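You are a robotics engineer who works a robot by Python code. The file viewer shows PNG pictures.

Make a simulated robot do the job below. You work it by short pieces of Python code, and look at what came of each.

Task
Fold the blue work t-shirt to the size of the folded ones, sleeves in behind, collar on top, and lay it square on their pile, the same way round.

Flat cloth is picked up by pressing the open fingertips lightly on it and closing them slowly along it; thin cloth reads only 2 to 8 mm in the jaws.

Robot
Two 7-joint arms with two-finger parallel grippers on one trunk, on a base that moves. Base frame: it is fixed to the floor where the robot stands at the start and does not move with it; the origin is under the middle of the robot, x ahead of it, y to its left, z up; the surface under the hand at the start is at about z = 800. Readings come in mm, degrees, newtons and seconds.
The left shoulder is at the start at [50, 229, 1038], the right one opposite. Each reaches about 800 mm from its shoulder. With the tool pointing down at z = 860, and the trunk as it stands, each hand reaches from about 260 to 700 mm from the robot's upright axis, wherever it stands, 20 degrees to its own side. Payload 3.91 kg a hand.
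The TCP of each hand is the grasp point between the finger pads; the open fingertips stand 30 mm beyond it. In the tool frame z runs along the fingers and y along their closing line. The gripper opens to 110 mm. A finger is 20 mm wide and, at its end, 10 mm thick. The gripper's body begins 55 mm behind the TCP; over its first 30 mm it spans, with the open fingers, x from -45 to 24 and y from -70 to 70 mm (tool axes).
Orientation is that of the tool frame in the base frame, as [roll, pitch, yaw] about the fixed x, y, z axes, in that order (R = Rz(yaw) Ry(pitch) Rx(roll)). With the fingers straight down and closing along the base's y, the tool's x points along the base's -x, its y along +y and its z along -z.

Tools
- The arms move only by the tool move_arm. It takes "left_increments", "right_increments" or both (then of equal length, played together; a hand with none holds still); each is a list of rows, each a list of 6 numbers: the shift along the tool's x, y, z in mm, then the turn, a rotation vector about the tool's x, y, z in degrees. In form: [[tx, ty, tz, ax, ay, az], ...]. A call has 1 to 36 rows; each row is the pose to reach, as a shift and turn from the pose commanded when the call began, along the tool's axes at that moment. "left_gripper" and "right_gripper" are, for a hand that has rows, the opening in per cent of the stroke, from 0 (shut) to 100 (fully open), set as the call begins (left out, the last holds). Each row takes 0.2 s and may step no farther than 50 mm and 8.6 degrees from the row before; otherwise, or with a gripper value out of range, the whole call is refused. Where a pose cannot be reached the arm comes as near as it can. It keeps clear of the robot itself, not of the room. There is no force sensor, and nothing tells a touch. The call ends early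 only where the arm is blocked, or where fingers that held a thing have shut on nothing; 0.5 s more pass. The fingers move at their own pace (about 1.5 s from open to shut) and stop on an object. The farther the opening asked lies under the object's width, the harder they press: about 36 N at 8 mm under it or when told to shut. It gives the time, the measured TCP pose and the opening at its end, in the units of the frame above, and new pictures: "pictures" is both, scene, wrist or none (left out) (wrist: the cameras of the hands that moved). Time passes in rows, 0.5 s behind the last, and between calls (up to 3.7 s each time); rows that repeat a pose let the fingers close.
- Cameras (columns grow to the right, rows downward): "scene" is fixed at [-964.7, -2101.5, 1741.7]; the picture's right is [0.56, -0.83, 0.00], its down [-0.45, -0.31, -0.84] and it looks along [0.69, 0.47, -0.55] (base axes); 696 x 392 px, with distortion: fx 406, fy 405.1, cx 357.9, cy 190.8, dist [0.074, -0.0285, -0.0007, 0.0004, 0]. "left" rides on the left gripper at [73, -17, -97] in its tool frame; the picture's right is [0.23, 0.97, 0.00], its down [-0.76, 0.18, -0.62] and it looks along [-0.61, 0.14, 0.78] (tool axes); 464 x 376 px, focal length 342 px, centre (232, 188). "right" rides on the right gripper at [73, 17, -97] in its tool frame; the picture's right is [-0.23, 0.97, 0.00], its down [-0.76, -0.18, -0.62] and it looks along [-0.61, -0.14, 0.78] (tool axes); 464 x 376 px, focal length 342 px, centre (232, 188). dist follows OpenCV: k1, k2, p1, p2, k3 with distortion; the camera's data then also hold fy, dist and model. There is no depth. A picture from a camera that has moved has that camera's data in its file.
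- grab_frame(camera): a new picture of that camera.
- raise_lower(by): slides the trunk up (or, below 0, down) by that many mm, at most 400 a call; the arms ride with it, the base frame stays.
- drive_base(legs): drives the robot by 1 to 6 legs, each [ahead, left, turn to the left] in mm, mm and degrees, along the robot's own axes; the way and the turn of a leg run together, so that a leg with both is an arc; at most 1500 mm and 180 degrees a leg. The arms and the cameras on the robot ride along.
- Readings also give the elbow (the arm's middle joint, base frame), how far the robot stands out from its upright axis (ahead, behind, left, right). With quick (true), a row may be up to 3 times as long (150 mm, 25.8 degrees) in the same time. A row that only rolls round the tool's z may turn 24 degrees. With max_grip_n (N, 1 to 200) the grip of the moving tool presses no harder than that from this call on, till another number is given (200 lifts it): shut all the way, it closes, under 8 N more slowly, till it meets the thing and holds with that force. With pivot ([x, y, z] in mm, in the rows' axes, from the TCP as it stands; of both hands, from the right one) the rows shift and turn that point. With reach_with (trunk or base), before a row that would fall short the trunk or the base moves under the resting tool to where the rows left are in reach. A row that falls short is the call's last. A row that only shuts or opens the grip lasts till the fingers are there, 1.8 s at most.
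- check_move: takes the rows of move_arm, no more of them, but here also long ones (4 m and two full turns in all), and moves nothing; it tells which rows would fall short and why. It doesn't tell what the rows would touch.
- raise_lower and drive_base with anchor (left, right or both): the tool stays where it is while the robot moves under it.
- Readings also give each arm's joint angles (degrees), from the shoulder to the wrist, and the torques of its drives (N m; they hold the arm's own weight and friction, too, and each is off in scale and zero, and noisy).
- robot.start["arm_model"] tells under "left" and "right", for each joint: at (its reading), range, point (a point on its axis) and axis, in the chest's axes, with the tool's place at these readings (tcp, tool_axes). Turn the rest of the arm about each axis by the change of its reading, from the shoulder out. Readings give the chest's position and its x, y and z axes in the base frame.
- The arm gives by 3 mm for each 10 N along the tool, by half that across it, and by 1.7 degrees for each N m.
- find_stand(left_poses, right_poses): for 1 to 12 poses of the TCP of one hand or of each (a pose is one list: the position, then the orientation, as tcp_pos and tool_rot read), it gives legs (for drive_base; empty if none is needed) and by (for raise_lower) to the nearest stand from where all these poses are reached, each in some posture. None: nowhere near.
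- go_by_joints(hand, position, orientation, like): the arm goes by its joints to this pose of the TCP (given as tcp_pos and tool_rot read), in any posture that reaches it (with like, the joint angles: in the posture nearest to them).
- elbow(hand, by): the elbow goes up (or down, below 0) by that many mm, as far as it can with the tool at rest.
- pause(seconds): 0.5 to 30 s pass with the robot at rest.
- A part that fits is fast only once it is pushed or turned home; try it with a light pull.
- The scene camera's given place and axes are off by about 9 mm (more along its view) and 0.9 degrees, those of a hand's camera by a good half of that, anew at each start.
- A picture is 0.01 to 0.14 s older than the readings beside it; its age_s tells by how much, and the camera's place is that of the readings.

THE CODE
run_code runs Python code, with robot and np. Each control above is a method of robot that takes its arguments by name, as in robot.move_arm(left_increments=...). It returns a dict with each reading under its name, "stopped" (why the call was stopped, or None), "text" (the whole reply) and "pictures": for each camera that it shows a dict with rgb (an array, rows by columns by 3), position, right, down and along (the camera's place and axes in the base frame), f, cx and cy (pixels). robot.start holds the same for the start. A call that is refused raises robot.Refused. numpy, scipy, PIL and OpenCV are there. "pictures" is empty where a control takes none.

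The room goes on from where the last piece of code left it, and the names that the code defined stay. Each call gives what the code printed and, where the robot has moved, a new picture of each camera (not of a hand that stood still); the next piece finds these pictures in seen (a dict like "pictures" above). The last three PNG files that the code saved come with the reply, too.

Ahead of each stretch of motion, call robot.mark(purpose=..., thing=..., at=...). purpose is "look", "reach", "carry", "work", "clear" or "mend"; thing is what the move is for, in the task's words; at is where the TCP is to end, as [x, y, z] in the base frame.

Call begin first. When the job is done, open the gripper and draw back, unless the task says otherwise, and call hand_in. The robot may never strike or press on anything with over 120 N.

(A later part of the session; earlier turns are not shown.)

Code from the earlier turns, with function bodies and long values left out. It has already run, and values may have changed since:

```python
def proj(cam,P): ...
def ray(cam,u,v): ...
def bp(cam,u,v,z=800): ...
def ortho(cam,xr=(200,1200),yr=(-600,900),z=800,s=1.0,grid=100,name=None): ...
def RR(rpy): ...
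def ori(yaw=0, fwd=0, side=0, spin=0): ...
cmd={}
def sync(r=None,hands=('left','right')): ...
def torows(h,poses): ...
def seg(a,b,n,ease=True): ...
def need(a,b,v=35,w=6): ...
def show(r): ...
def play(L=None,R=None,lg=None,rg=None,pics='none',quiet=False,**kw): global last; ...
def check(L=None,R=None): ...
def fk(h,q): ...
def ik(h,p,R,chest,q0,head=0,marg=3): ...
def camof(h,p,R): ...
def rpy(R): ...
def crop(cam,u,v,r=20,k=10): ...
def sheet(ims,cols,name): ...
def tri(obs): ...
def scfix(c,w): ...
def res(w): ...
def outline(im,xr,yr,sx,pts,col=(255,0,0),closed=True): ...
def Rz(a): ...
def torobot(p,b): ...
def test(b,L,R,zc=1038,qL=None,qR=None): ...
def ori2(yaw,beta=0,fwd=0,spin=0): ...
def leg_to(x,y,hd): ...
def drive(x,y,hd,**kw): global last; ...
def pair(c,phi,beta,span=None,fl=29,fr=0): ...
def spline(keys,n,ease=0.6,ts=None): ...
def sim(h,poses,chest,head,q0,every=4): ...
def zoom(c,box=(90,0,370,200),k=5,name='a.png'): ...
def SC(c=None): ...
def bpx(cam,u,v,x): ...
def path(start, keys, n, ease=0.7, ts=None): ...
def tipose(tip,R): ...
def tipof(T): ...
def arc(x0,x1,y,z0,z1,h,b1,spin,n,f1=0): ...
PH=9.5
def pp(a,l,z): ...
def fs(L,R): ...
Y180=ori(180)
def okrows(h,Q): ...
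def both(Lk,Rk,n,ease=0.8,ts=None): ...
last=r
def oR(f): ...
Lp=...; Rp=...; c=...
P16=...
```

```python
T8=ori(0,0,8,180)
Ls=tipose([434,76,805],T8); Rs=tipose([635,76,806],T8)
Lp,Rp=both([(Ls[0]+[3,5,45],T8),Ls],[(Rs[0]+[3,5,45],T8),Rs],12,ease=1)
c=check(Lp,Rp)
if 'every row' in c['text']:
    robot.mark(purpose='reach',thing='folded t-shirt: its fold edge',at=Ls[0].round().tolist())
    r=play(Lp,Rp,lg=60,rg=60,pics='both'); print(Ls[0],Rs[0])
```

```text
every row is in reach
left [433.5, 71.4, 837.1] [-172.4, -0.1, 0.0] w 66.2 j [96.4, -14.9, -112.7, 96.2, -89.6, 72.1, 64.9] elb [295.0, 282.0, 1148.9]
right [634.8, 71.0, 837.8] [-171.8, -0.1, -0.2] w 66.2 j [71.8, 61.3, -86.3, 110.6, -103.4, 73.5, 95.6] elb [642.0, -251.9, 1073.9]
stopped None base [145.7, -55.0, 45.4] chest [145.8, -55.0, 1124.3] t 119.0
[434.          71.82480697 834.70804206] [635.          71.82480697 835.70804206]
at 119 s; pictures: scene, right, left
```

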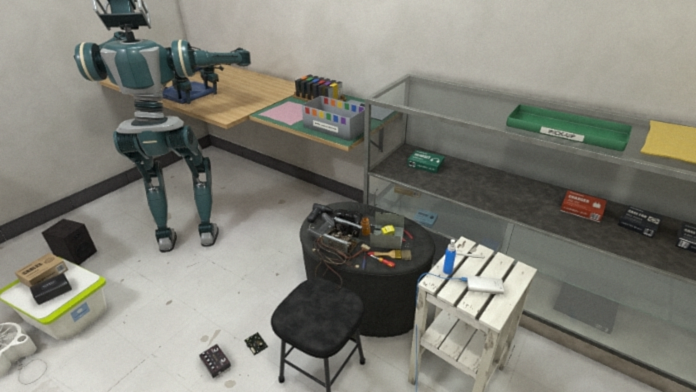

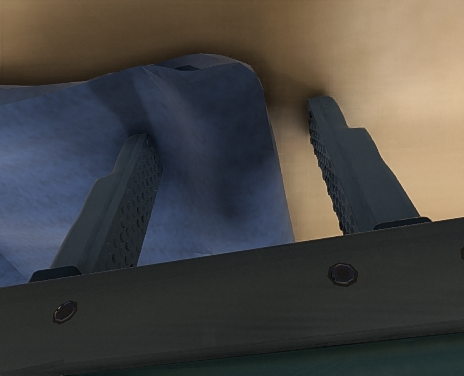

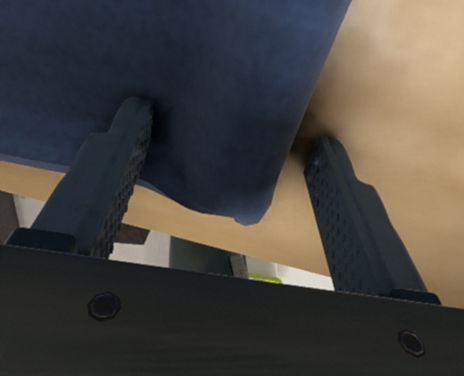

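```python
robot.mark(purpose='work',thing='folded t-shirt: grip its fold edge',at=[434,94,836])
Lp=seg(cmd['left'],tipose([434,98,806.5],T8),6,ease=False); Rp=seg(cmd['right'],tipose([635,99,807.5],T8),6,ease=False)
r=play(Lp+Lp[-1:]*2,Rp+Rp[-1:]*2,lg=0,rg=0,max_grip_n=18,pics='both')
```

```text
left [434.6, 94.1, 838.2] [-171.8, -0.2, 0.2] w 21.8 j [97.1, -11.9, -113.3, 97.2, -90.0, 71.8, 63.1] elb [287.0, 296.1, 1153.0]
right [635.1, 93.9, 838.7] [-171.8, -0.1, 0.3] w 19.2 j [72.4, 57.1, -85.9, 107.3, -103.3, 74.5, 95.8] elb [645.8, -230.0, 1069.1]
stopped None base [145.7, -55.0, 45.4] chest [146.0, -55.1, 1124.1] t 121.2
at 121 s; pictures: scene, right, left
```

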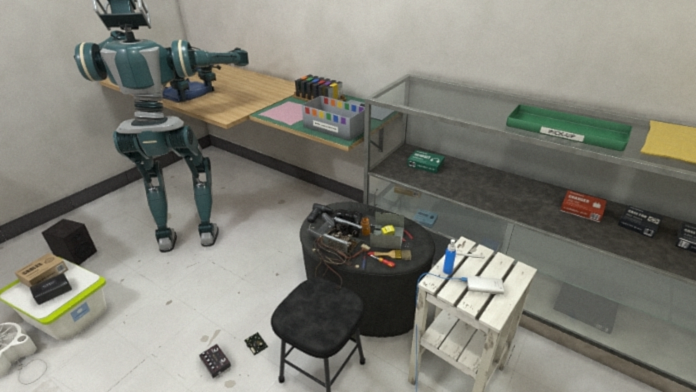

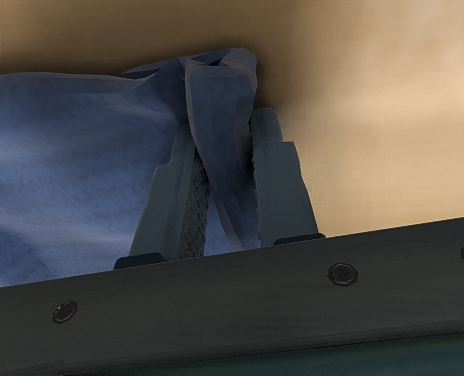

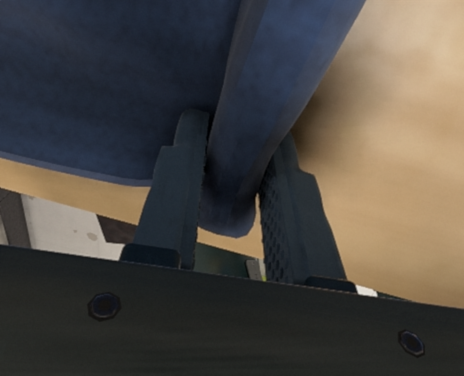

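```python
SP2=200.6
def pair2(k,span=None):
    span=span or SP2
    c=np.array(k[:3],float); psi,ga=k[3],k[4]; u=Rz(psi).apply([1.,0,0]); R=ori(psi,0,ga,180)
    return tipose(c-u*span/2,R),tipose(c+u*span/2,R)
def pairpath(keys,n,ease=0.6,ts=None,span=None):
    while True:
        K=spline(keys,n,ease,ts); Lp,Rp=map(list,zip(*[pair2(k,span) for k in K]))
        if okrows('left',Lp) and okrows('right',Rp): return Lp,Rp
        n+=1
Lp,Rp=pairpath([[534.5,98.5,807,0,8],[534,122,900,0,8],[525,190,1090,0,14],[480,200,1165,-15,22],[388,191,1180,-44.6,28]],22,ts=[0,110,320,440,580])
c=check(Lp,Rp)
if 'every row' in c['text']:
    robot.mark(purpose='carry',thing='folded t-shirt: turn it face up with the collar toward the robot',at=[625,130,850])
    r=play(Lp,Rp,pics='both'); zoom(r['pictures']['scene'])
```

```text
every row is in reach
left [306.8, 250.3, 1206.4] [-152.2, 0.0, -44.7] w 10.4 j [136.1, 36.0, -82.6, 119.7, -68.0, 98.0, -3.7] elb [27.0, 386.1, 1313.1]
right [449.8, 109.3, 1205.9] [-152.1, -0.1, -44.4] w 7.8 j [148.0, 36.0, -95.7, 119.7, -62.8, 88.8, 171.8] elb [561.1, -196.9, 1343.9]
stopped None base [145.7, -55.0, 45.4] chest [146.8, -54.9, 1122.5] t 130.1
at 130 s; pictures: scene, right, left, a.png
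```

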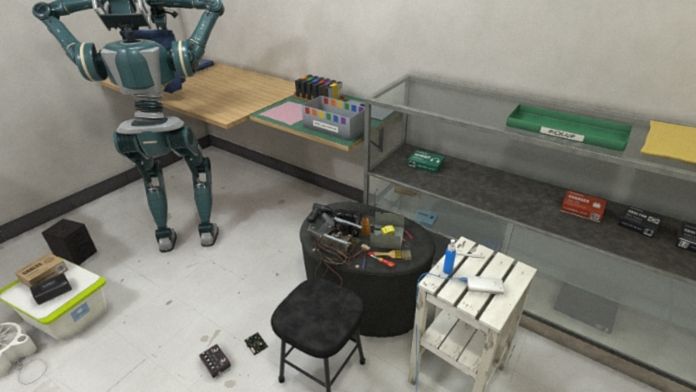

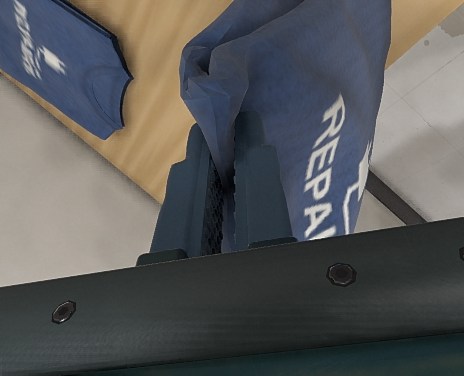

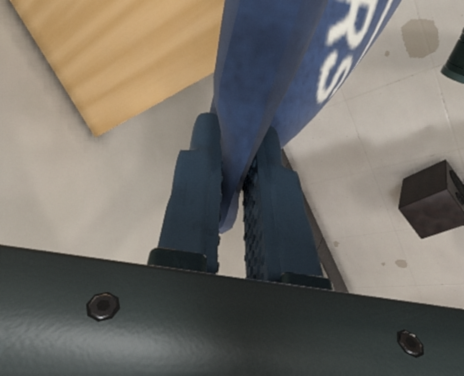

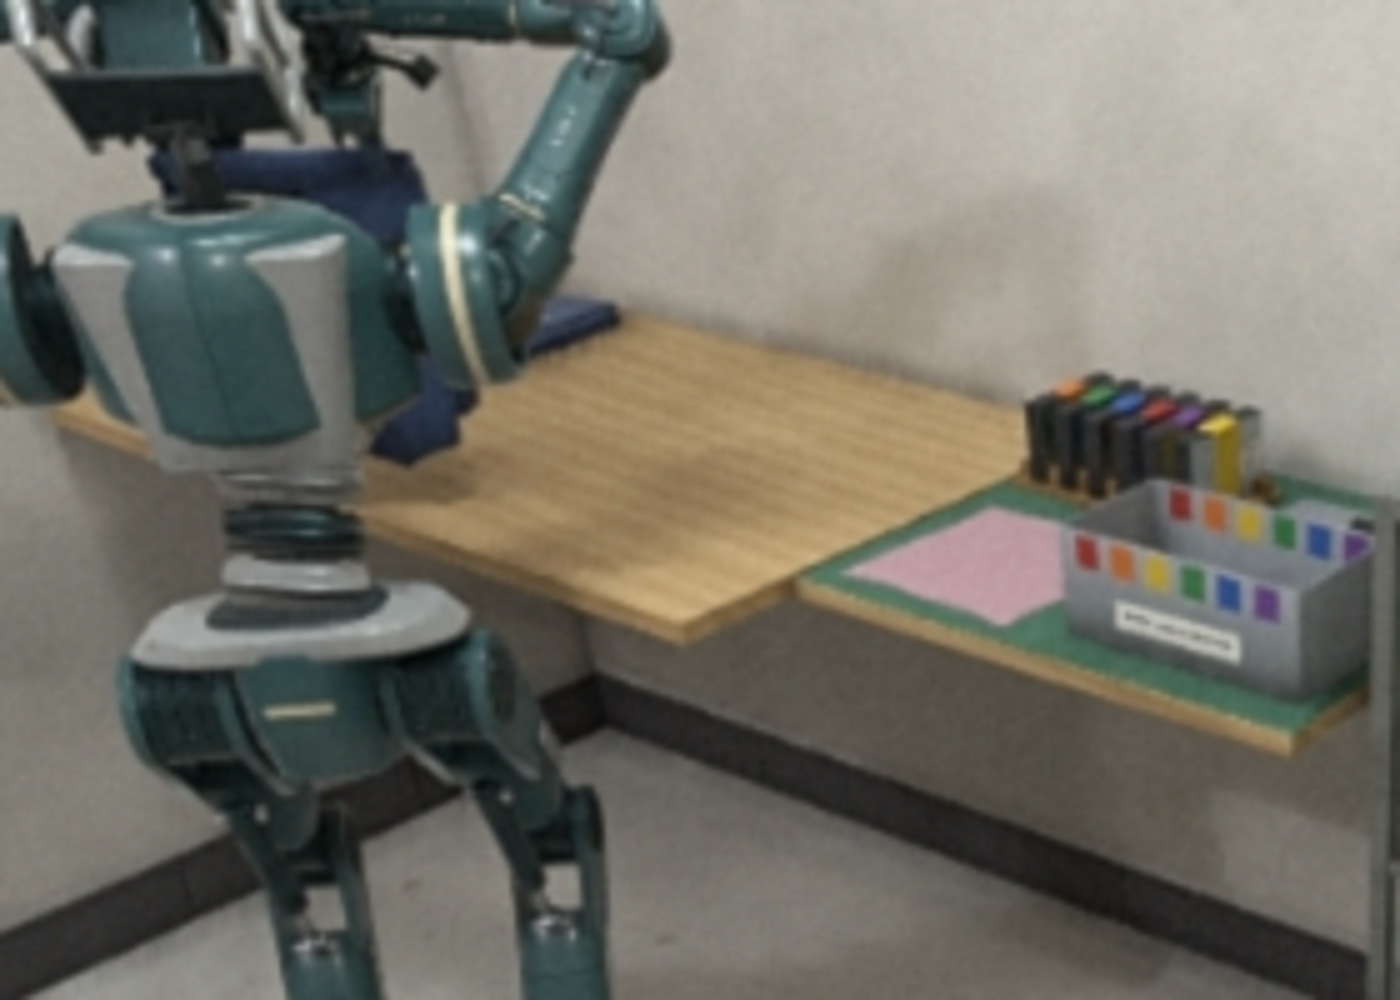

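```python
r=drive(-5,20,0); P17=dict(seen); zoom(r['pictures']['scene'],(60,0,300,180),6)
```

```text
leg [-113.   130.7  -45.4]
left [323.9, 124.9, 1206.1] [-152.1, 0.2, -89.1] w 10.0 j [136.2, 35.8, -82.7, 119.7, -68.1, 98.1, -3.5] elb [221.0, 417.0, 1313.8]
right [326.7, -76.3, 1206.0] [-152.2, 0.0, -89.2] w 7.4 j [147.9, 36.0, -95.6, 119.6, -62.9, 88.9, 172.1] elb [191.0, -372.1, 1344.0]
stopped None base [-7.0, 20.4, 1.0] chest [-4.6, 19.8, 1122.3] t 136.5
at 137 s; pictures: scene, right, left, a.png
```

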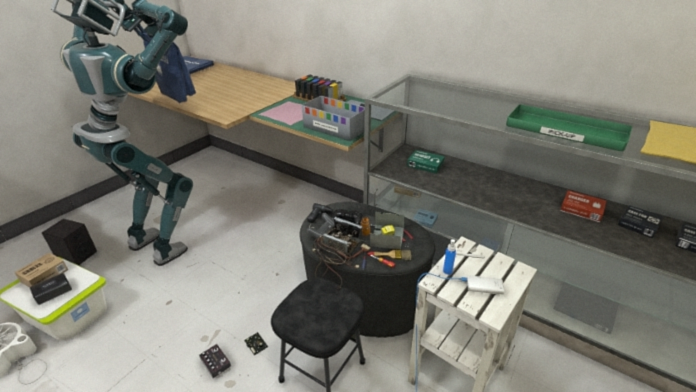

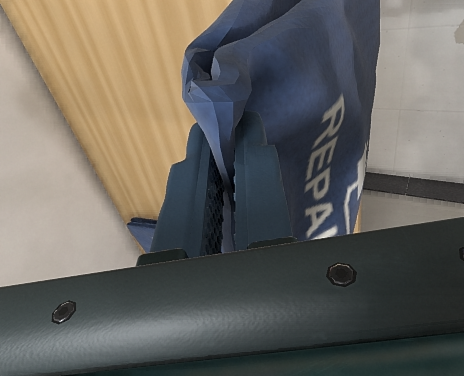

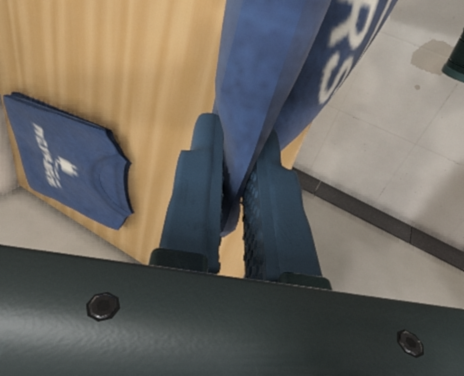

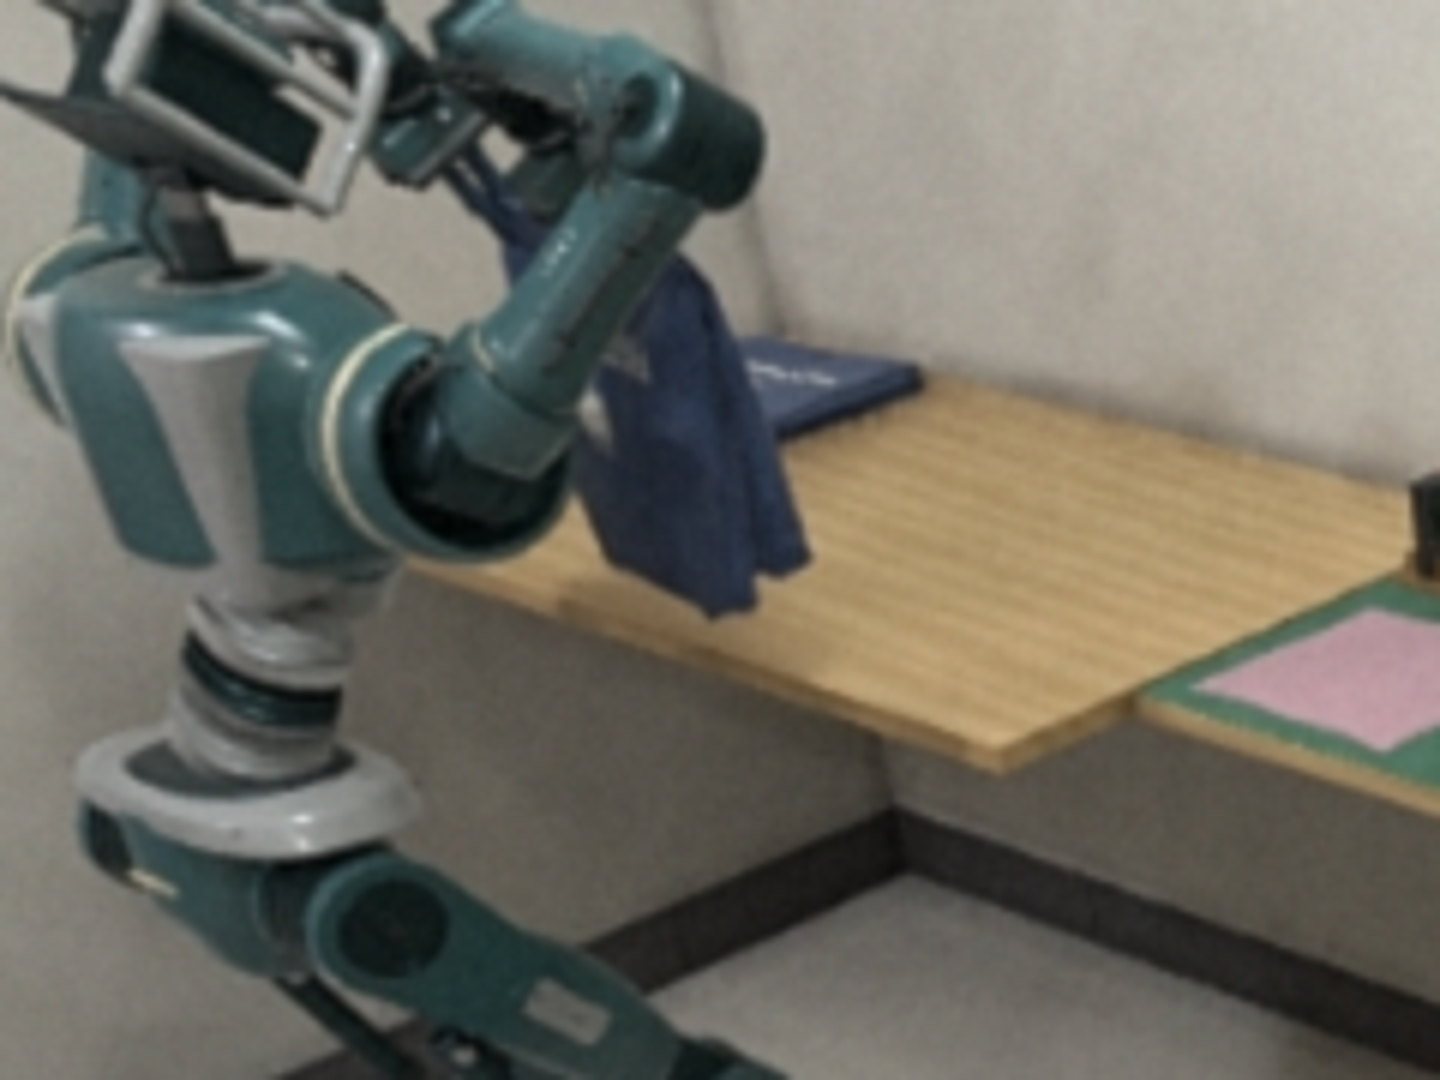

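```python
c=SC(P17['scene'])
def bpy(cam,u,v,y):
    d=ray(cam,u,v); return (cam['position']+d*(y-cam['position'][1])/d[1]).round()
for nm,(u,v),y in (('shoulder R',(755,608),-108),('collar tip R',(712,617),-52),('collar tip L',(612,566),102),('hem R',(808,560),-108),('hem mid',(770,577),-60),('fold R',(700,270),-108)):
    print(nm,[bpy(c,60+(u+.5)/6-.5,(v+.5)/6-.5,yy).tolist() for yy in (y,y+25)])
zoom(P17['scene'],(140,20,220,120),12)
print([proj(c,tipof(cmd[h])) for h in cmd])
```

```text
shoulder R [[324.0, -108.0, 885.0], [341.0, -83.0, 874.0]]
collar tip R [[315.0, -52.0, 866.0], [331.0, -27.0, 856.0]]
collar tip L [[325.0, 102.0, 880.0], [339.0, 127.0, 870.0]]
hem R [[390.0, -108.0, 910.0], [408.0, -83.0, 900.0]]
hem mid [[379.0, -60.0, 887.0], [396.0, -35.0, 877.0]]
fold R [[356.0, -108.0, 1179.0], [372.0, -83.0, 1172.0]]
[array([145.07278003,  38.42946336]), array([169.6895551 ,  44.13203326])]
at 137 s; pictures: a.png
```

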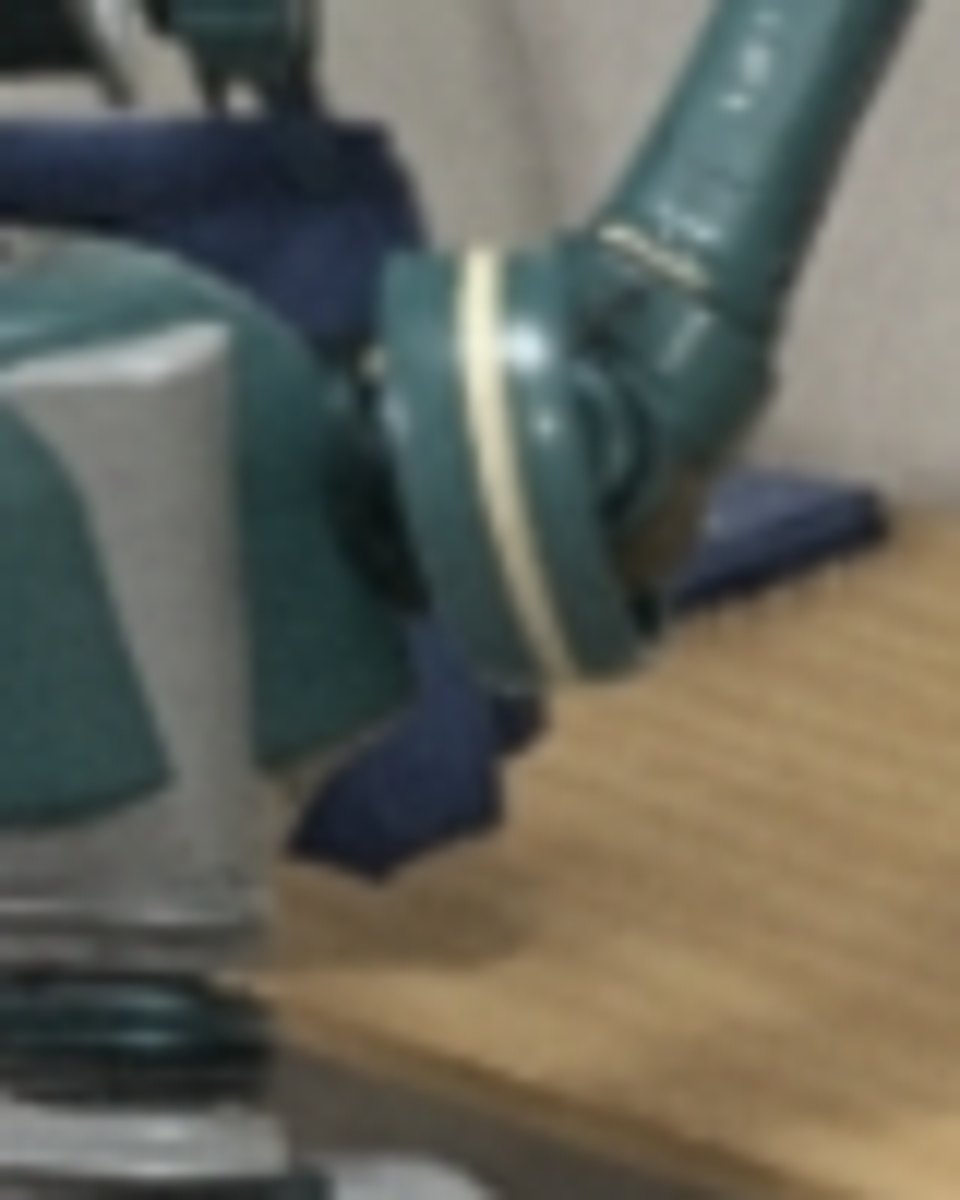

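```python
c0=(tipof(cmd['left'])+tipof(cmd['right']))/2; print(c0)
for gm in (10,16,22):
    Lp,Rp=pairpath([[*c0,-89.2,28],[295,24,1135,-90,gm+3],[290,24,1055,-90,gm],[370,24,1035,-90,gm],[450,24,972,-90,8],[540,24,888,-90,5],[598,24,836,-90,3],[618,24,822,-90,3]],26,ease=0.5)
    c=check(Lp,Rp)
    if 'every row' in c['text']: break
print(gm)
```

```text
[ 339.31247215   24.5541935  1179.52488168]
every row is in reach
10
at 140 s; pictures: scene
```

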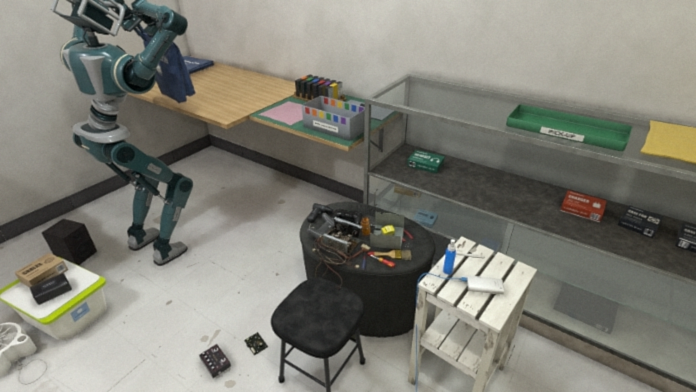

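```python
Lp,Rp=pairpath([[*c0,-89.2,28],[293,24,1135,-90,13],[287,24,1050,-90,10]],8,ease=0.6)
c=check(Lp,Rp)
if 'every row' in c['text']:
    r=play(Lp,Rp,pics='both'); zoom(r['pictures']['scene'],(100,30,260,150),8)
```

```text
every row is in reach
left [282.0, 125.0, 1079.9] [-169.8, -0.1, -89.9] w 9.2 j [124.2, 37.6, -89.0, 132.9, -65.5, 88.3, 4.6] elb [253.0, 426.0, 1268.2]
right [282.1, -75.2, 1079.5] [-169.9, -0.1, -90.3] w 7.4 j [154.0, 30.7, -118.0, 132.9, -51.5, 66.2, 172.9] elb [178.8, -348.9, 1366.0]
stopped None base [-7.2, 20.5, 1.0] chest [-5.1, 20.3, 1122.7] t 144.8
at 145 s; pictures: scene, right, left, a.png
```

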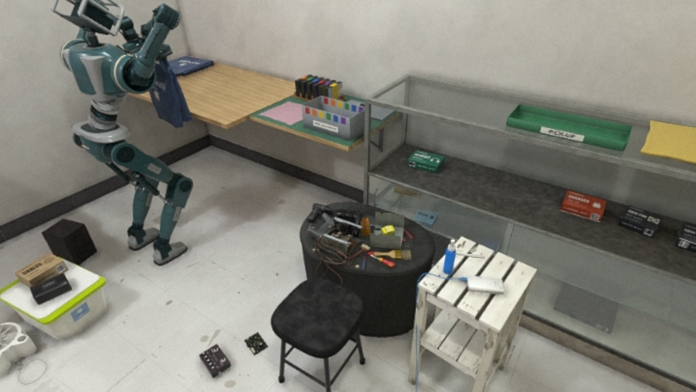

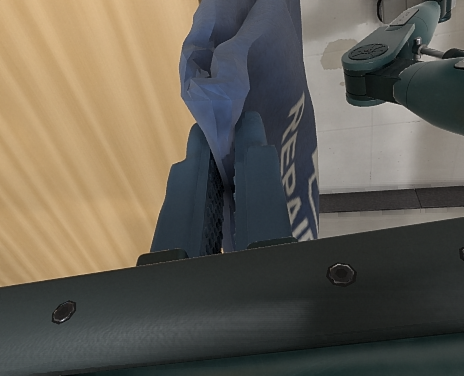

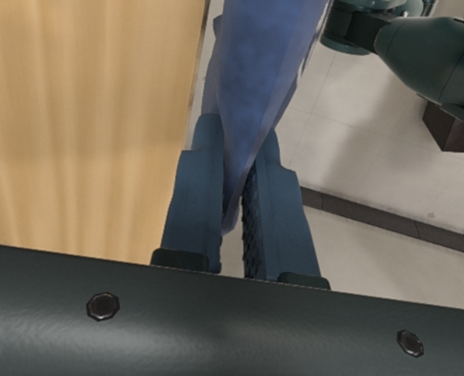

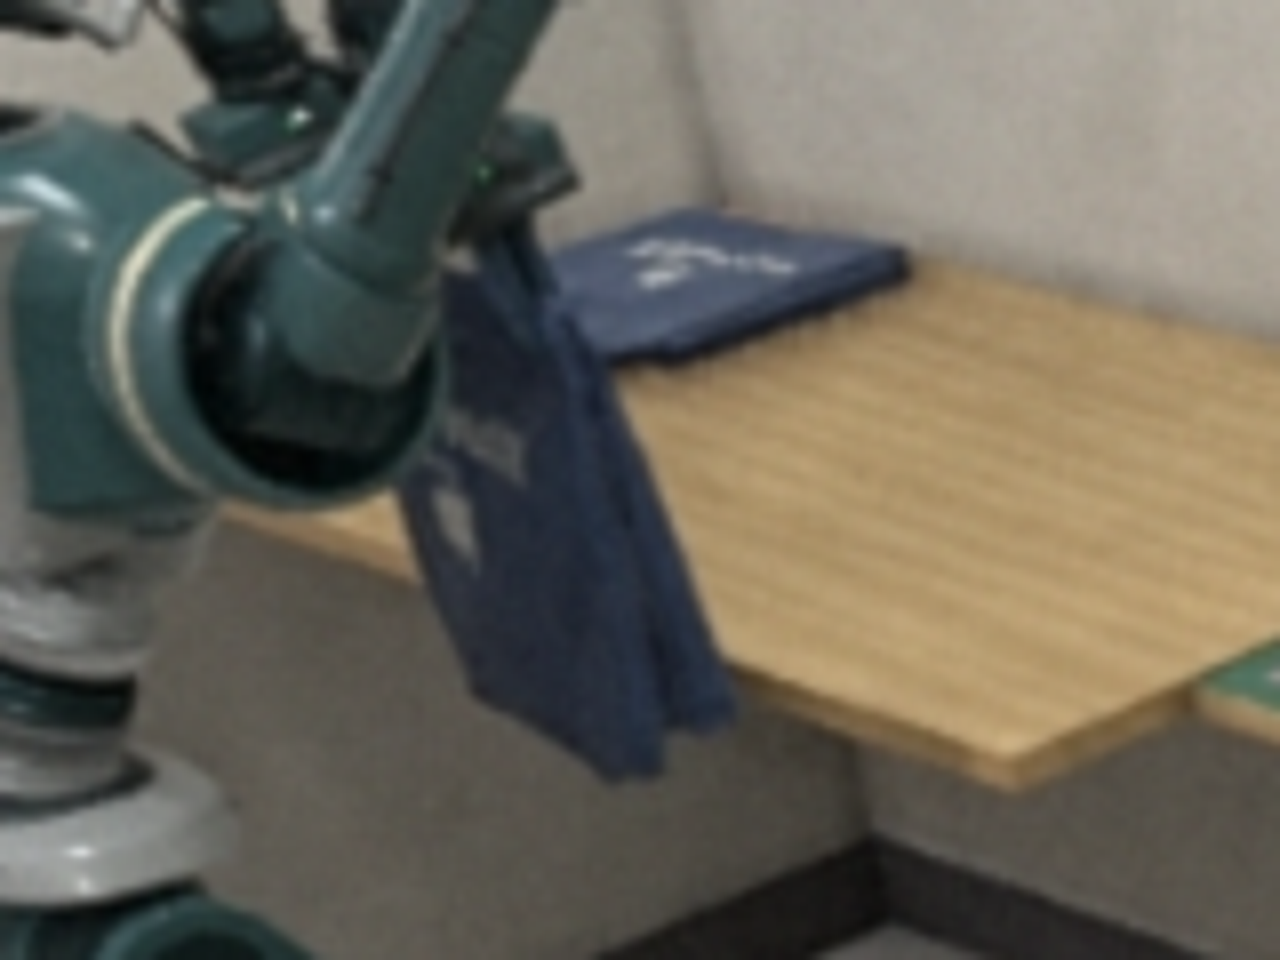

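```python
Lp,Rp=pairpath([[287,24,1050,-90,10],[370,24,1032,-90,10],[450,24,970,-90,8],[540,24,886,-90,4],[594,24,838,-90,1],[612,24,824,-90,0]],18,ease=0.7)
c=check(Lp,Rp)
if 'every row' in c['text']:
    r=play(Lp,Rp,pics='both'); zoom(r['pictures']['scene'],(100,30,260,150),8); P18=r['pictures']
    ortho(SC(P18['scene']),xr=(200,800),yr=(-250,350),z=810,s=1.6,grid=50,name='c.png')
```

```text
every row is in reach
left [611.2, 125.0, 855.1] [-179.7, 0.0, -90.1] w 9.2 j [86.6, 6.1, -103.0, 39.7, -81.9, 78.7, -57.5] elb [352.0, 267.1, 1100.0]
right [611.8, -76.0, 854.9] [-179.8, 0.0, -90.1] w 7.8 j [93.7, 4.6, -124.2, 41.8, -61.2, 71.1, 122.0] elb [358.1, -212.0, 1132.0]
stopped None base [-7.2, 20.5, 1.0] chest [-5.4, 20.3, 1123.2] t 149.5
at 150 s; pictures: scene, right, left, a.png, c.png
```

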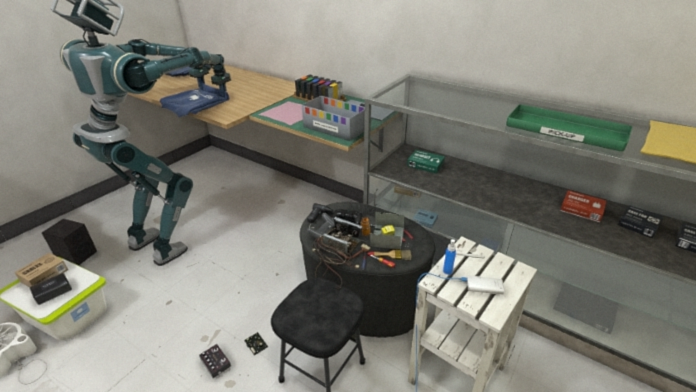

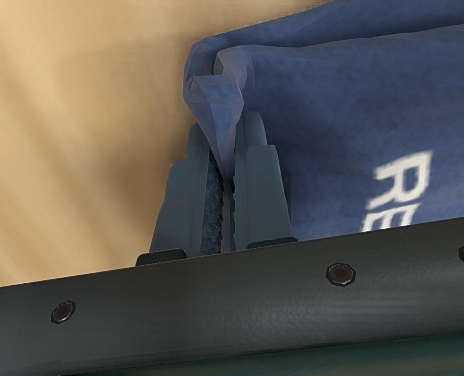

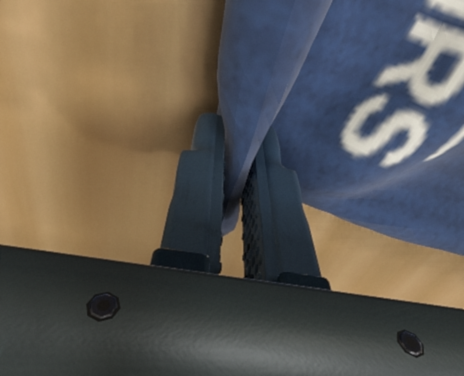

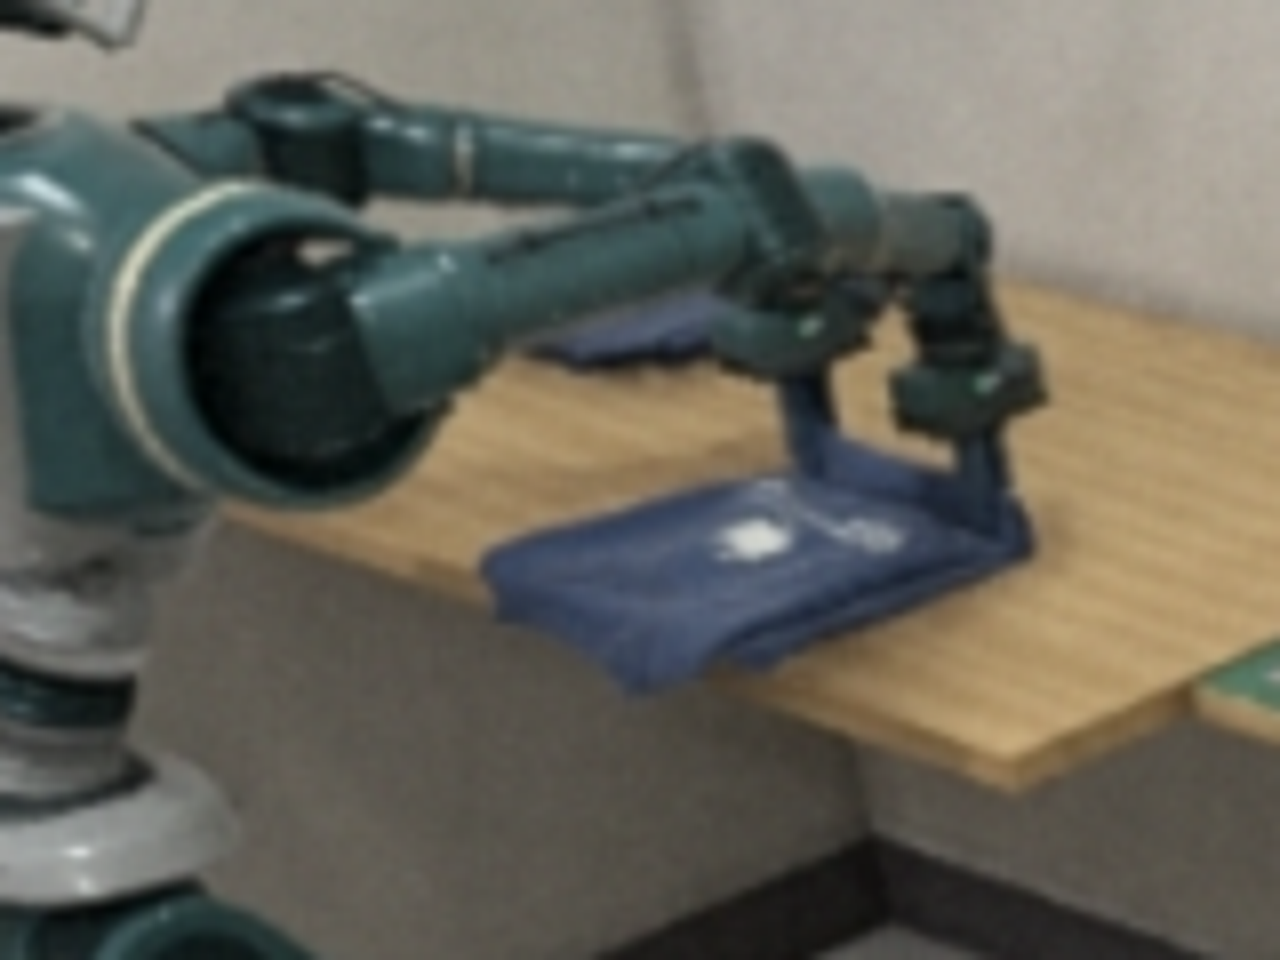

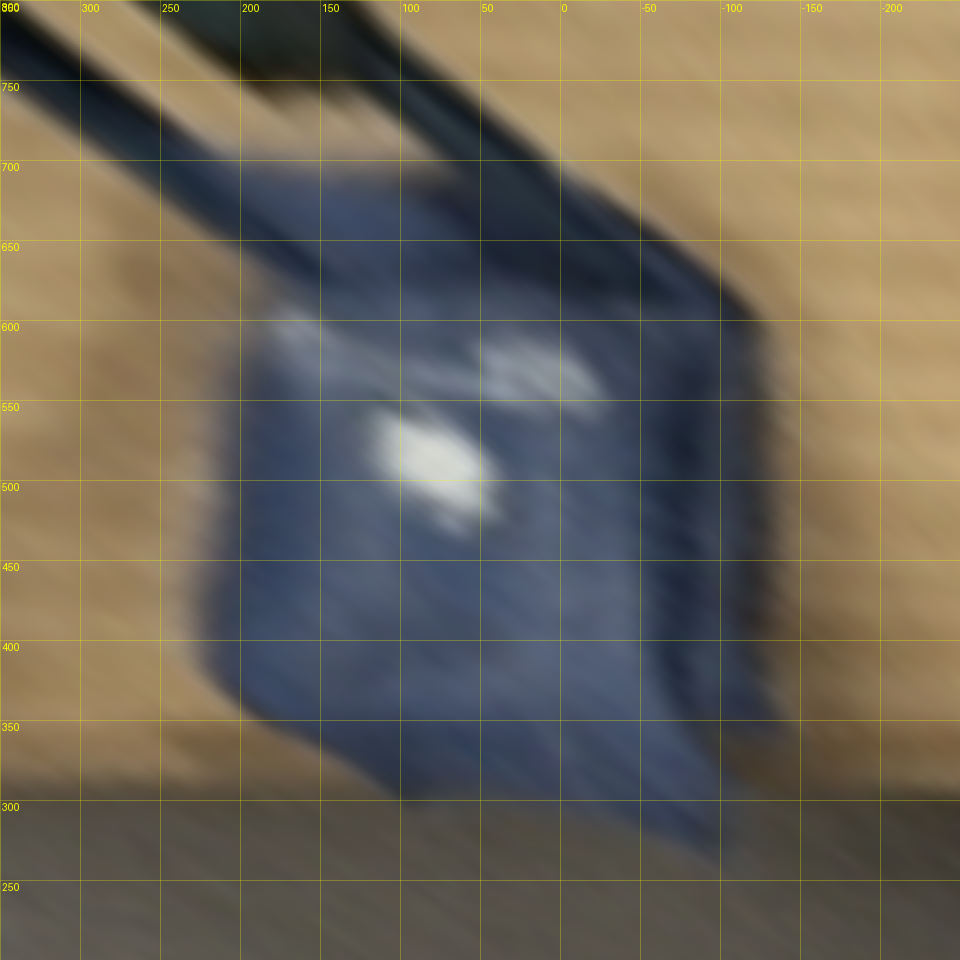

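```python
def oG(g): return ori(-90,0,g,180)
Lp,Rp=both([tipose([629,125,828],oG(3)),tipose([654,125,842],oG(9)),tipose([645,125,905],oG(8)),(np.array([480,60,1060.]),oG(0))],
           [tipose([629,-76,828],oG(3)),tipose([654,-76,842],oG(9)),tipose([645,-85,905],oG(8)),(np.array([430,-190,1030.]),oG(0))],15,ease=0.4,ts=[0,3,6,9,16])
c=check(Lp,Rp)
if 'every row' in c['text']:
    robot.mark(purpose='clear',thing='folded t-shirt: let go of the fold edge',at=Lp[-1][0].round().tolist())
    r=play(Lp,Rp,lg=65,rg=65,pics='both'); P19=r['pictures']; zoom(P19['scene'],(100,30,260,150),8)
    ortho(P19['right'],xr=(250,720),yr=(-200,250),z=820,s=2,grid=50,name='b.png'); ortho(P19['left'],xr=(250,720),yr=(-100,350),z=820,s=2,grid=50,name='c.png')
```

```text
every row is in reach
left [479.8, 61.0, 1059.9] [180.0, 0.1, -90.1] w 71.0 j [110.3, 15.8, -95.7, 79.8, -70.8, 93.5, -27.1] elb [327.2, 318.1, 1226.0]
right [429.7, -189.5, 1029.9] [-180.0, 0.0, -90.0] w 71.0 j [133.3, 43.5, -127.5, 107.1, -62.3, 77.7, 141.0] elb [229.9, -407.9, 1275.0]
stopped None base [-7.1, 20.6, 1.0] chest [-4.9, 20.5, 1121.7] t 157.1
at 157 s; pictures: scene, right, left, a.png, b.png, c.png
```

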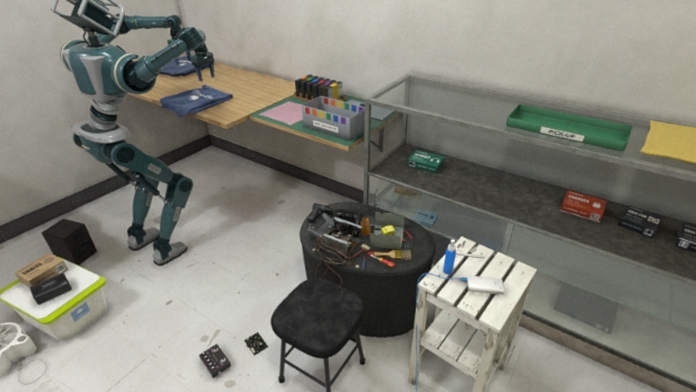

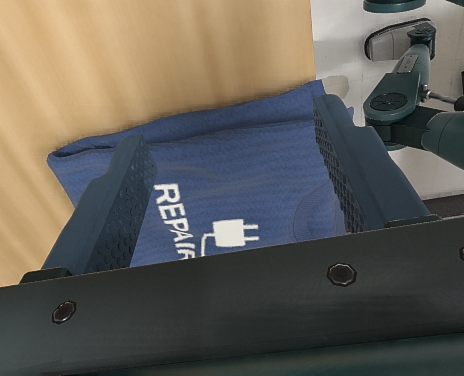

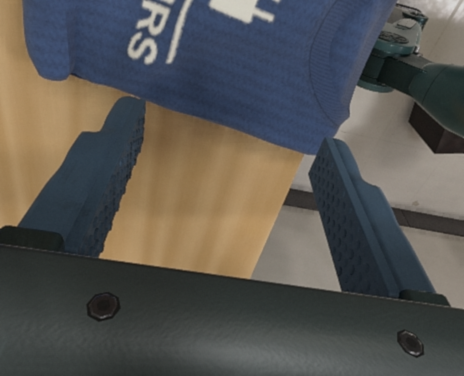

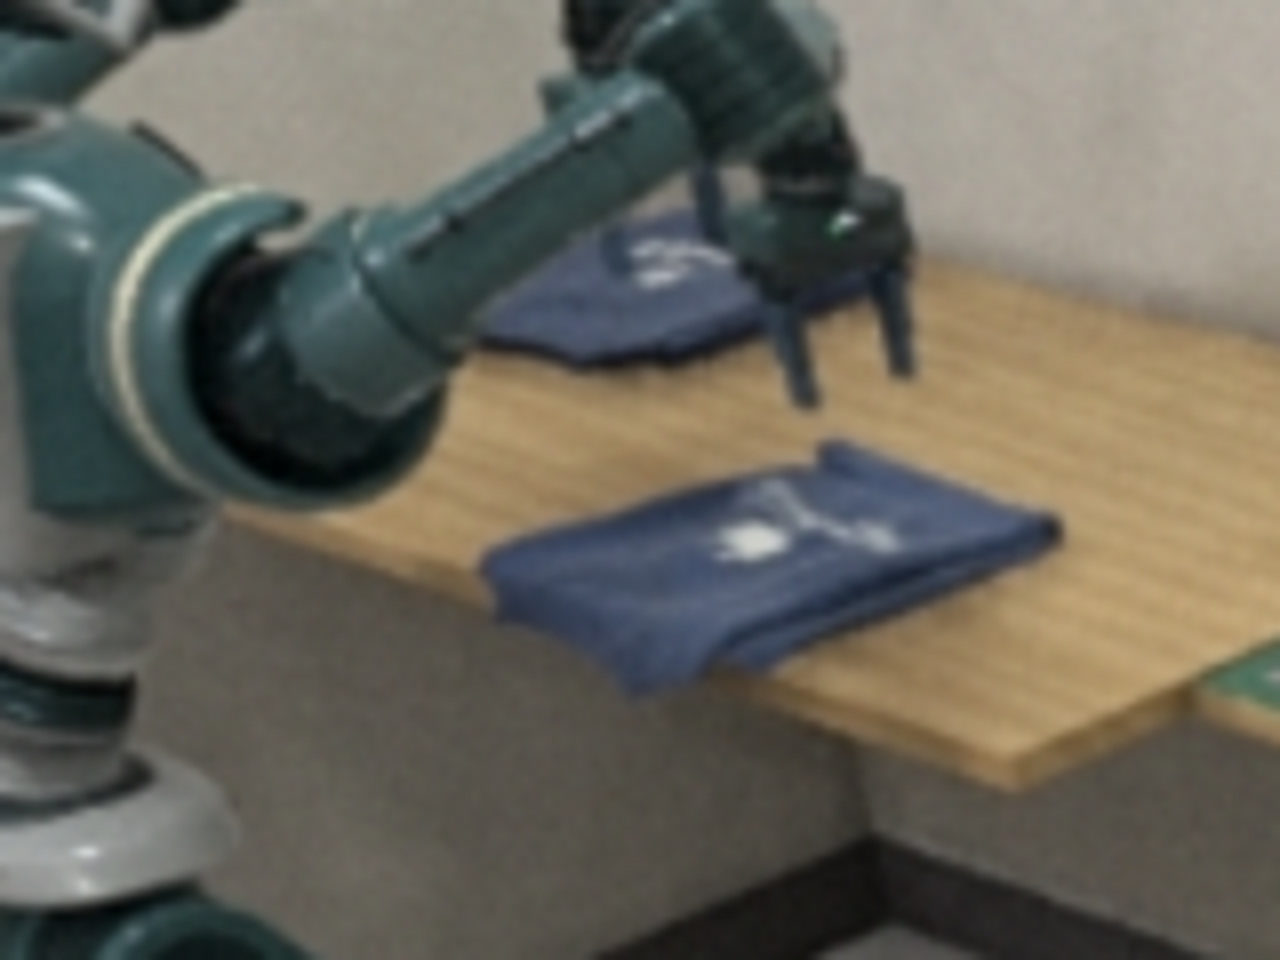

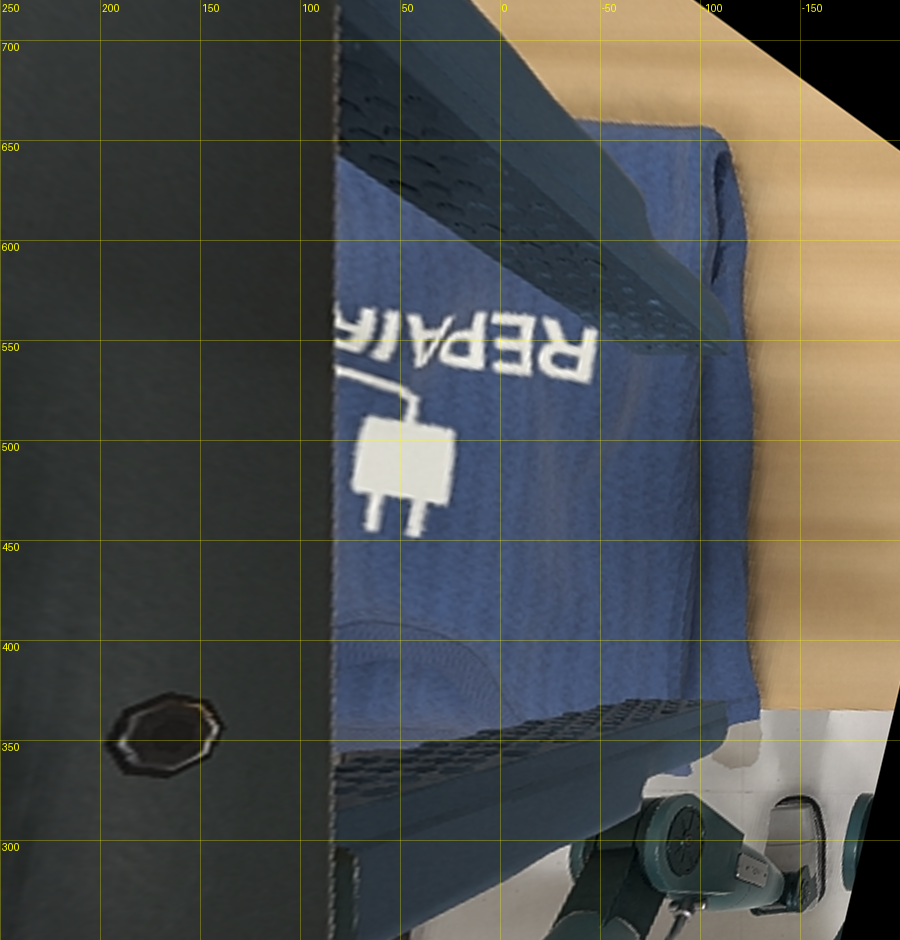

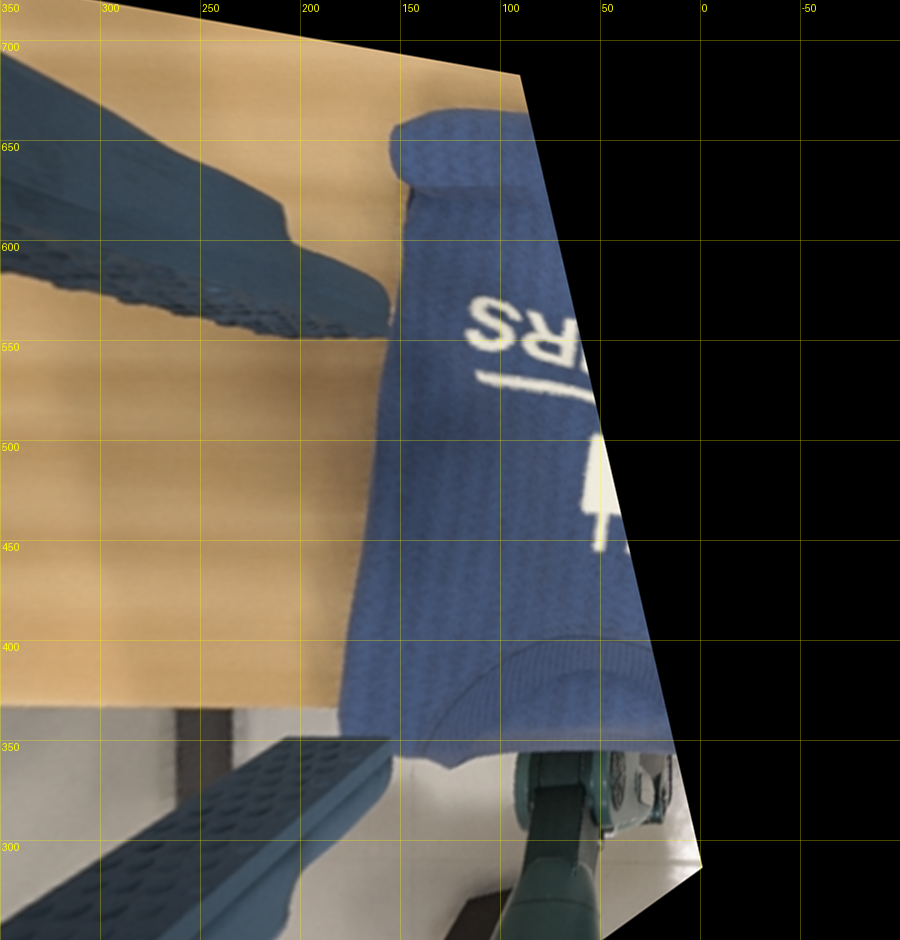

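```python
def sols(h,T,chest,head,seeds):
    out=[]
    for q0 in seeds:
        q,e,a=ik(h,*T,chest,q0,head)
        if e<1 and a<1: out.append((q.round().astype(int).tolist(),fk(h,q)[2][3].round().astype(int).tolist()))
    return out
seeds=[[-10,15,0,100,0,-40,j7] for j7 in (-90,90)]
for zc in (1122,1040):
  for be in (60,80):
    for h,y in (('left',135),('right',-70)):
        for sp in (0,180):
            T=tipose([357,y,803],ori2(90,be,0,sp)); print(zc,be,h,sp,sols(h,T,[-5,20,zc],1,seeds))
for h,l,f in (('left',103,0),('right',-103,15)):
    for sp in (0,180):
        print('hang',h,sp,sols(h,tipose(pp(170,l,1150),ori2(90+PH,85,f,sp)),[215,440,1122],6,[[70,5,0,30,0,-20,j7] for j7 in (-90,90)]))
        print('end',h,sp,sols(h,tipose(pp(-120,l,858),ori2(90+PH,60,f,sp)),[215,440,1122],6,seeds))
```

```text
1122 60 left 0 [([50, 37, -109, 135, -22, -101, -169], [242, 402, -172]), ([-39, -13, -22, 135, -31, -41, 97], [-123, 149, -245])]
1122 60 left 180 [([-39, -14, -22, 135, -31, -41, -83], [-123, 149, -245]), ([0, 33, -59, 135, -38, -79, -25], [58, 383, -270])]
1122 60 right 0 [([-41, -17, -25, 134, -37, -38, -81], [-128, -128, -234]), ([0, 29, -61, 134, -41, -82, -26], [57, -363, -280])]
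1122 60 right 180 [([48, 33, -108, 134, -21, -105, -169], [248, -382, -184]), ([-41, -17, -25, 134, -37, -38, 99], [-128, -128, -234])]
1122 80 left 0 [([35, 37, -107, 125, -54, -98, -169], [194, 402, -214]), ([-35, 8, -30, 125, -80, -30, 162], [-113, 262, -262])]
1122 80 left 180 [([-46, -19, -15, 125, -12, -1, -101], [-146, 124, -217]), ([-20, 26, -48, 125, -74, -53, -10], [-34, 353, -272])]
1122 80 right 0 [([-30, 12, -38, 123, -82, -41, -15], [-91, -281, -272]), ([-20, 22, -50, 123, -77, -56, -11], [-36, -334, -280])]
1122 80 right 180 [([37, 33, -110, 123, -52, -104, -169], [209, -380, -220]), ([-30, 12, -38, 123, -82, -41, 165], [-91, -280, -272])]
1040 60 left 0 []
1040 60 left 180 []
1040 60 right 0 []
1040 60 right 180 []
1040 80 left 0 [([-48, -19, -23, 139, -23, -15, 84], [-153, 119, -208])]
1040 80 left 180 [([-48, -19, -23, 139, -23, -15, -96], [-153, 119, -207]), ([-14, 28, -52, 139, -63, -63, -27], [-7, 358, -276])]
1040 80 right 0 [([-49, -20, -27, 137, -45, -14, -77], [-156, -114, -202]), ([-15, 23, -53, 137, -67, -65, -28], [-13, -334, -285])]
1040 80 right 180 [([-49, -20, -27, 137, -46, -14, 103], [-156, -114, -202])]
hang left 0 [([111, 26, -121, 65, 20, -35, -169], [320, 351, 92]), ([63, -2, 0, 65, -8, -44, 95], [335, 216, -123])]
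end left 0 [([75, 54, -107, 126, 2, -74, -169], [241, 467, -56]), ([-1, -2, -6, 126, -10, -66, 97], [66, 217, -310])]
hang left 180 [([63, -2, 0, 65, -8, -44, -85], [335, 216, -123]), ([85, 29, -71, 65, 12, -42, -26], [331, 361, -17])]
end left 180 [([-1, -2, -6, 126, -10, -66, -83], [66, 216, -310]), ([25, 46, -48, 126, -4, -73, -25], [156, 441, -200])]
hang right 0 [([74, -17, -6, 41, 2, -30, -89], [340, -139, -64])]
end right 0 [([4, -14, -22, 113, -9, -60, -86], [90, -148, -297]), ([40, 25, -66, 113, -1, -66, -24], [242, -344, -216])]
hang right 180 [([74, -20, 3, 41, -1, -30, 84], [336, -124, -63]), ([74, -17, -6, 41, 2, -30, 91], [340, -139, -64])]
end right 180 [([75, 28, -104, 113, 4, -65, -169], [322, -357, -79]), ([4, -14, -22, 113, -9, -60, 94], [90, -148, -297])]
at 157 s; pictures: none, as the robot has not moved
```

```python
def oL(b): return ori2(90,b,-6,0)
def oRr(b): return ori2(90,b,12,180)
ch=last['chest position']
TL=tipose([490,165,955],oL(62)); TR=tipose([490,-115,955],oRr(62))
qL,e,a=ik('left',*TL,ch,[-15,10,-25,130,-20,-70,120],1); print(qL.round(),e,a,fk('left',qL)[2][3].round())
qR,e,a=ik('right',*TR,ch,[-15,10,-25,130,-20,-70,120],1); print(qR.round(),e,a,fk('right',qR)[2][3].round())
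for h,q1 in (('left',qL),('right',qR)):
    q0=np.array(last[h+'_joint angles'])
    print(h,[(fk(h,q0+(q1-q0)*t)[0]+ch).round().tolist() for t in np.linspace(0,1,7)])
for h,q,T,o,y in (('left',qL,TL,oL,128),('right',qR,TR,oRr,-75)):
    sim(h,path(T,[tipose([400,y,890],o(64)),tipose([315,y,850],o(70)),tipose([305,y,810],o(78)),tipose([350,y,803],o(80))],12),ch,1,q,2)
```

```text
[ 14.   8. -20. 135.  -3. -85. 109.] 0.0043278465736760205 0.0019390483589075264 [ 142.  267. -294.]
[ 12.  13. -16. 136.   6. -82. 110.] 0.004727488060385604 0.002246669992950944 [ 134. -291. -292.]
left [[480.0, 55.0, 1060.0], [399.0, -94.0, 1051.0], [352.0, -159.0, 1140.0], [390.0, -124.0, 1226.0], [471.0, -29.0, 1219.0], [514.0, 76.0, 1113.0], [466.0, 160.0, 969.0]]
right [[427.0, -194.0, 1030.0], [382.0, -8.0, 1013.0], [329.0, 113.0, 1084.0], [342.0, 133.0, 1180.0], [419.0, 70.0, 1208.0], [485.0, -32.0, 1123.0], [462.0, -129.0, 969.0]]
left 1 [442. 154. 951.] [  8   8 -24 137  -8 -82 111] e0/0 elb [ 113.  265. -302.]
left 3 [401. 135. 921.] [ -2   9 -30 141 -18 -75 115] e0/0 elb [  54.  268. -308.]
left 4 [374. 131. 903.] [-11   9 -33 141 -26 -68 117] e7/1 elb [   9.  266. -306.]
left 5 [339. 131. 889.] [-22   9 -35 141 -36 -57 121] e14/2 elb [ -50.  267. -291.]
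left 6 [303. 131. 874.] [-34  11 -36 141 -49 -45 130] e14/3 elb [-106.  278. -264.]
left 7 [284. 131. 854.] [-41  14 -35 141 -55 -38 136] e3/1 elb [-135.  293. -241.]
left 9 [283. 131. 812.] [-42  16 -33 129 -84 -29 168] e0/0 elb [-138.  303. -236.]
left 11 [321. 131. 808.] [-34  15 -31 126 -76 -28 163] e0/0 elb [-106.  297. -260.]
right 1 [ 443. -106.  951.] [  7  12 -20 139   1 -79 111] e0/0 elb [ 106. -286. -300.]
right 3 [402. -86. 921.] [ -3  13 -28 141 -11 -72 116] e6/0 elb [  52. -288. -305.]
right 4 [375. -81. 903.] [ -8  17 -33 141 -20 -65 123] e14/1 elb [  23. -309. -299.]
right 5 [340. -81. 889.] [-14  24 -41 141 -34 -60 137] e20/3 elb [  -4. -345. -283.]
right 6 [304. -81. 874.] [-17  33 -51 141 -51 -59 153] e19/4 elb [ -17. -383. -261.]
right 7 [285. -81. 855.] [-19  38 -55 141 -59 -58 161] e6/1 elb [ -23. -407. -244.]
right 9 [283. -81. 812.] [-43  17 -30 130 -83 -23 169] e0/0 elb [-143. -310. -229.]
right 11 [321. -81. 808.] [-35  17 -30 127 -73 -24 163] e0/0 elb [-108. -311. -255.]
at 157 s; pictures: none, as the robot has not moved
```

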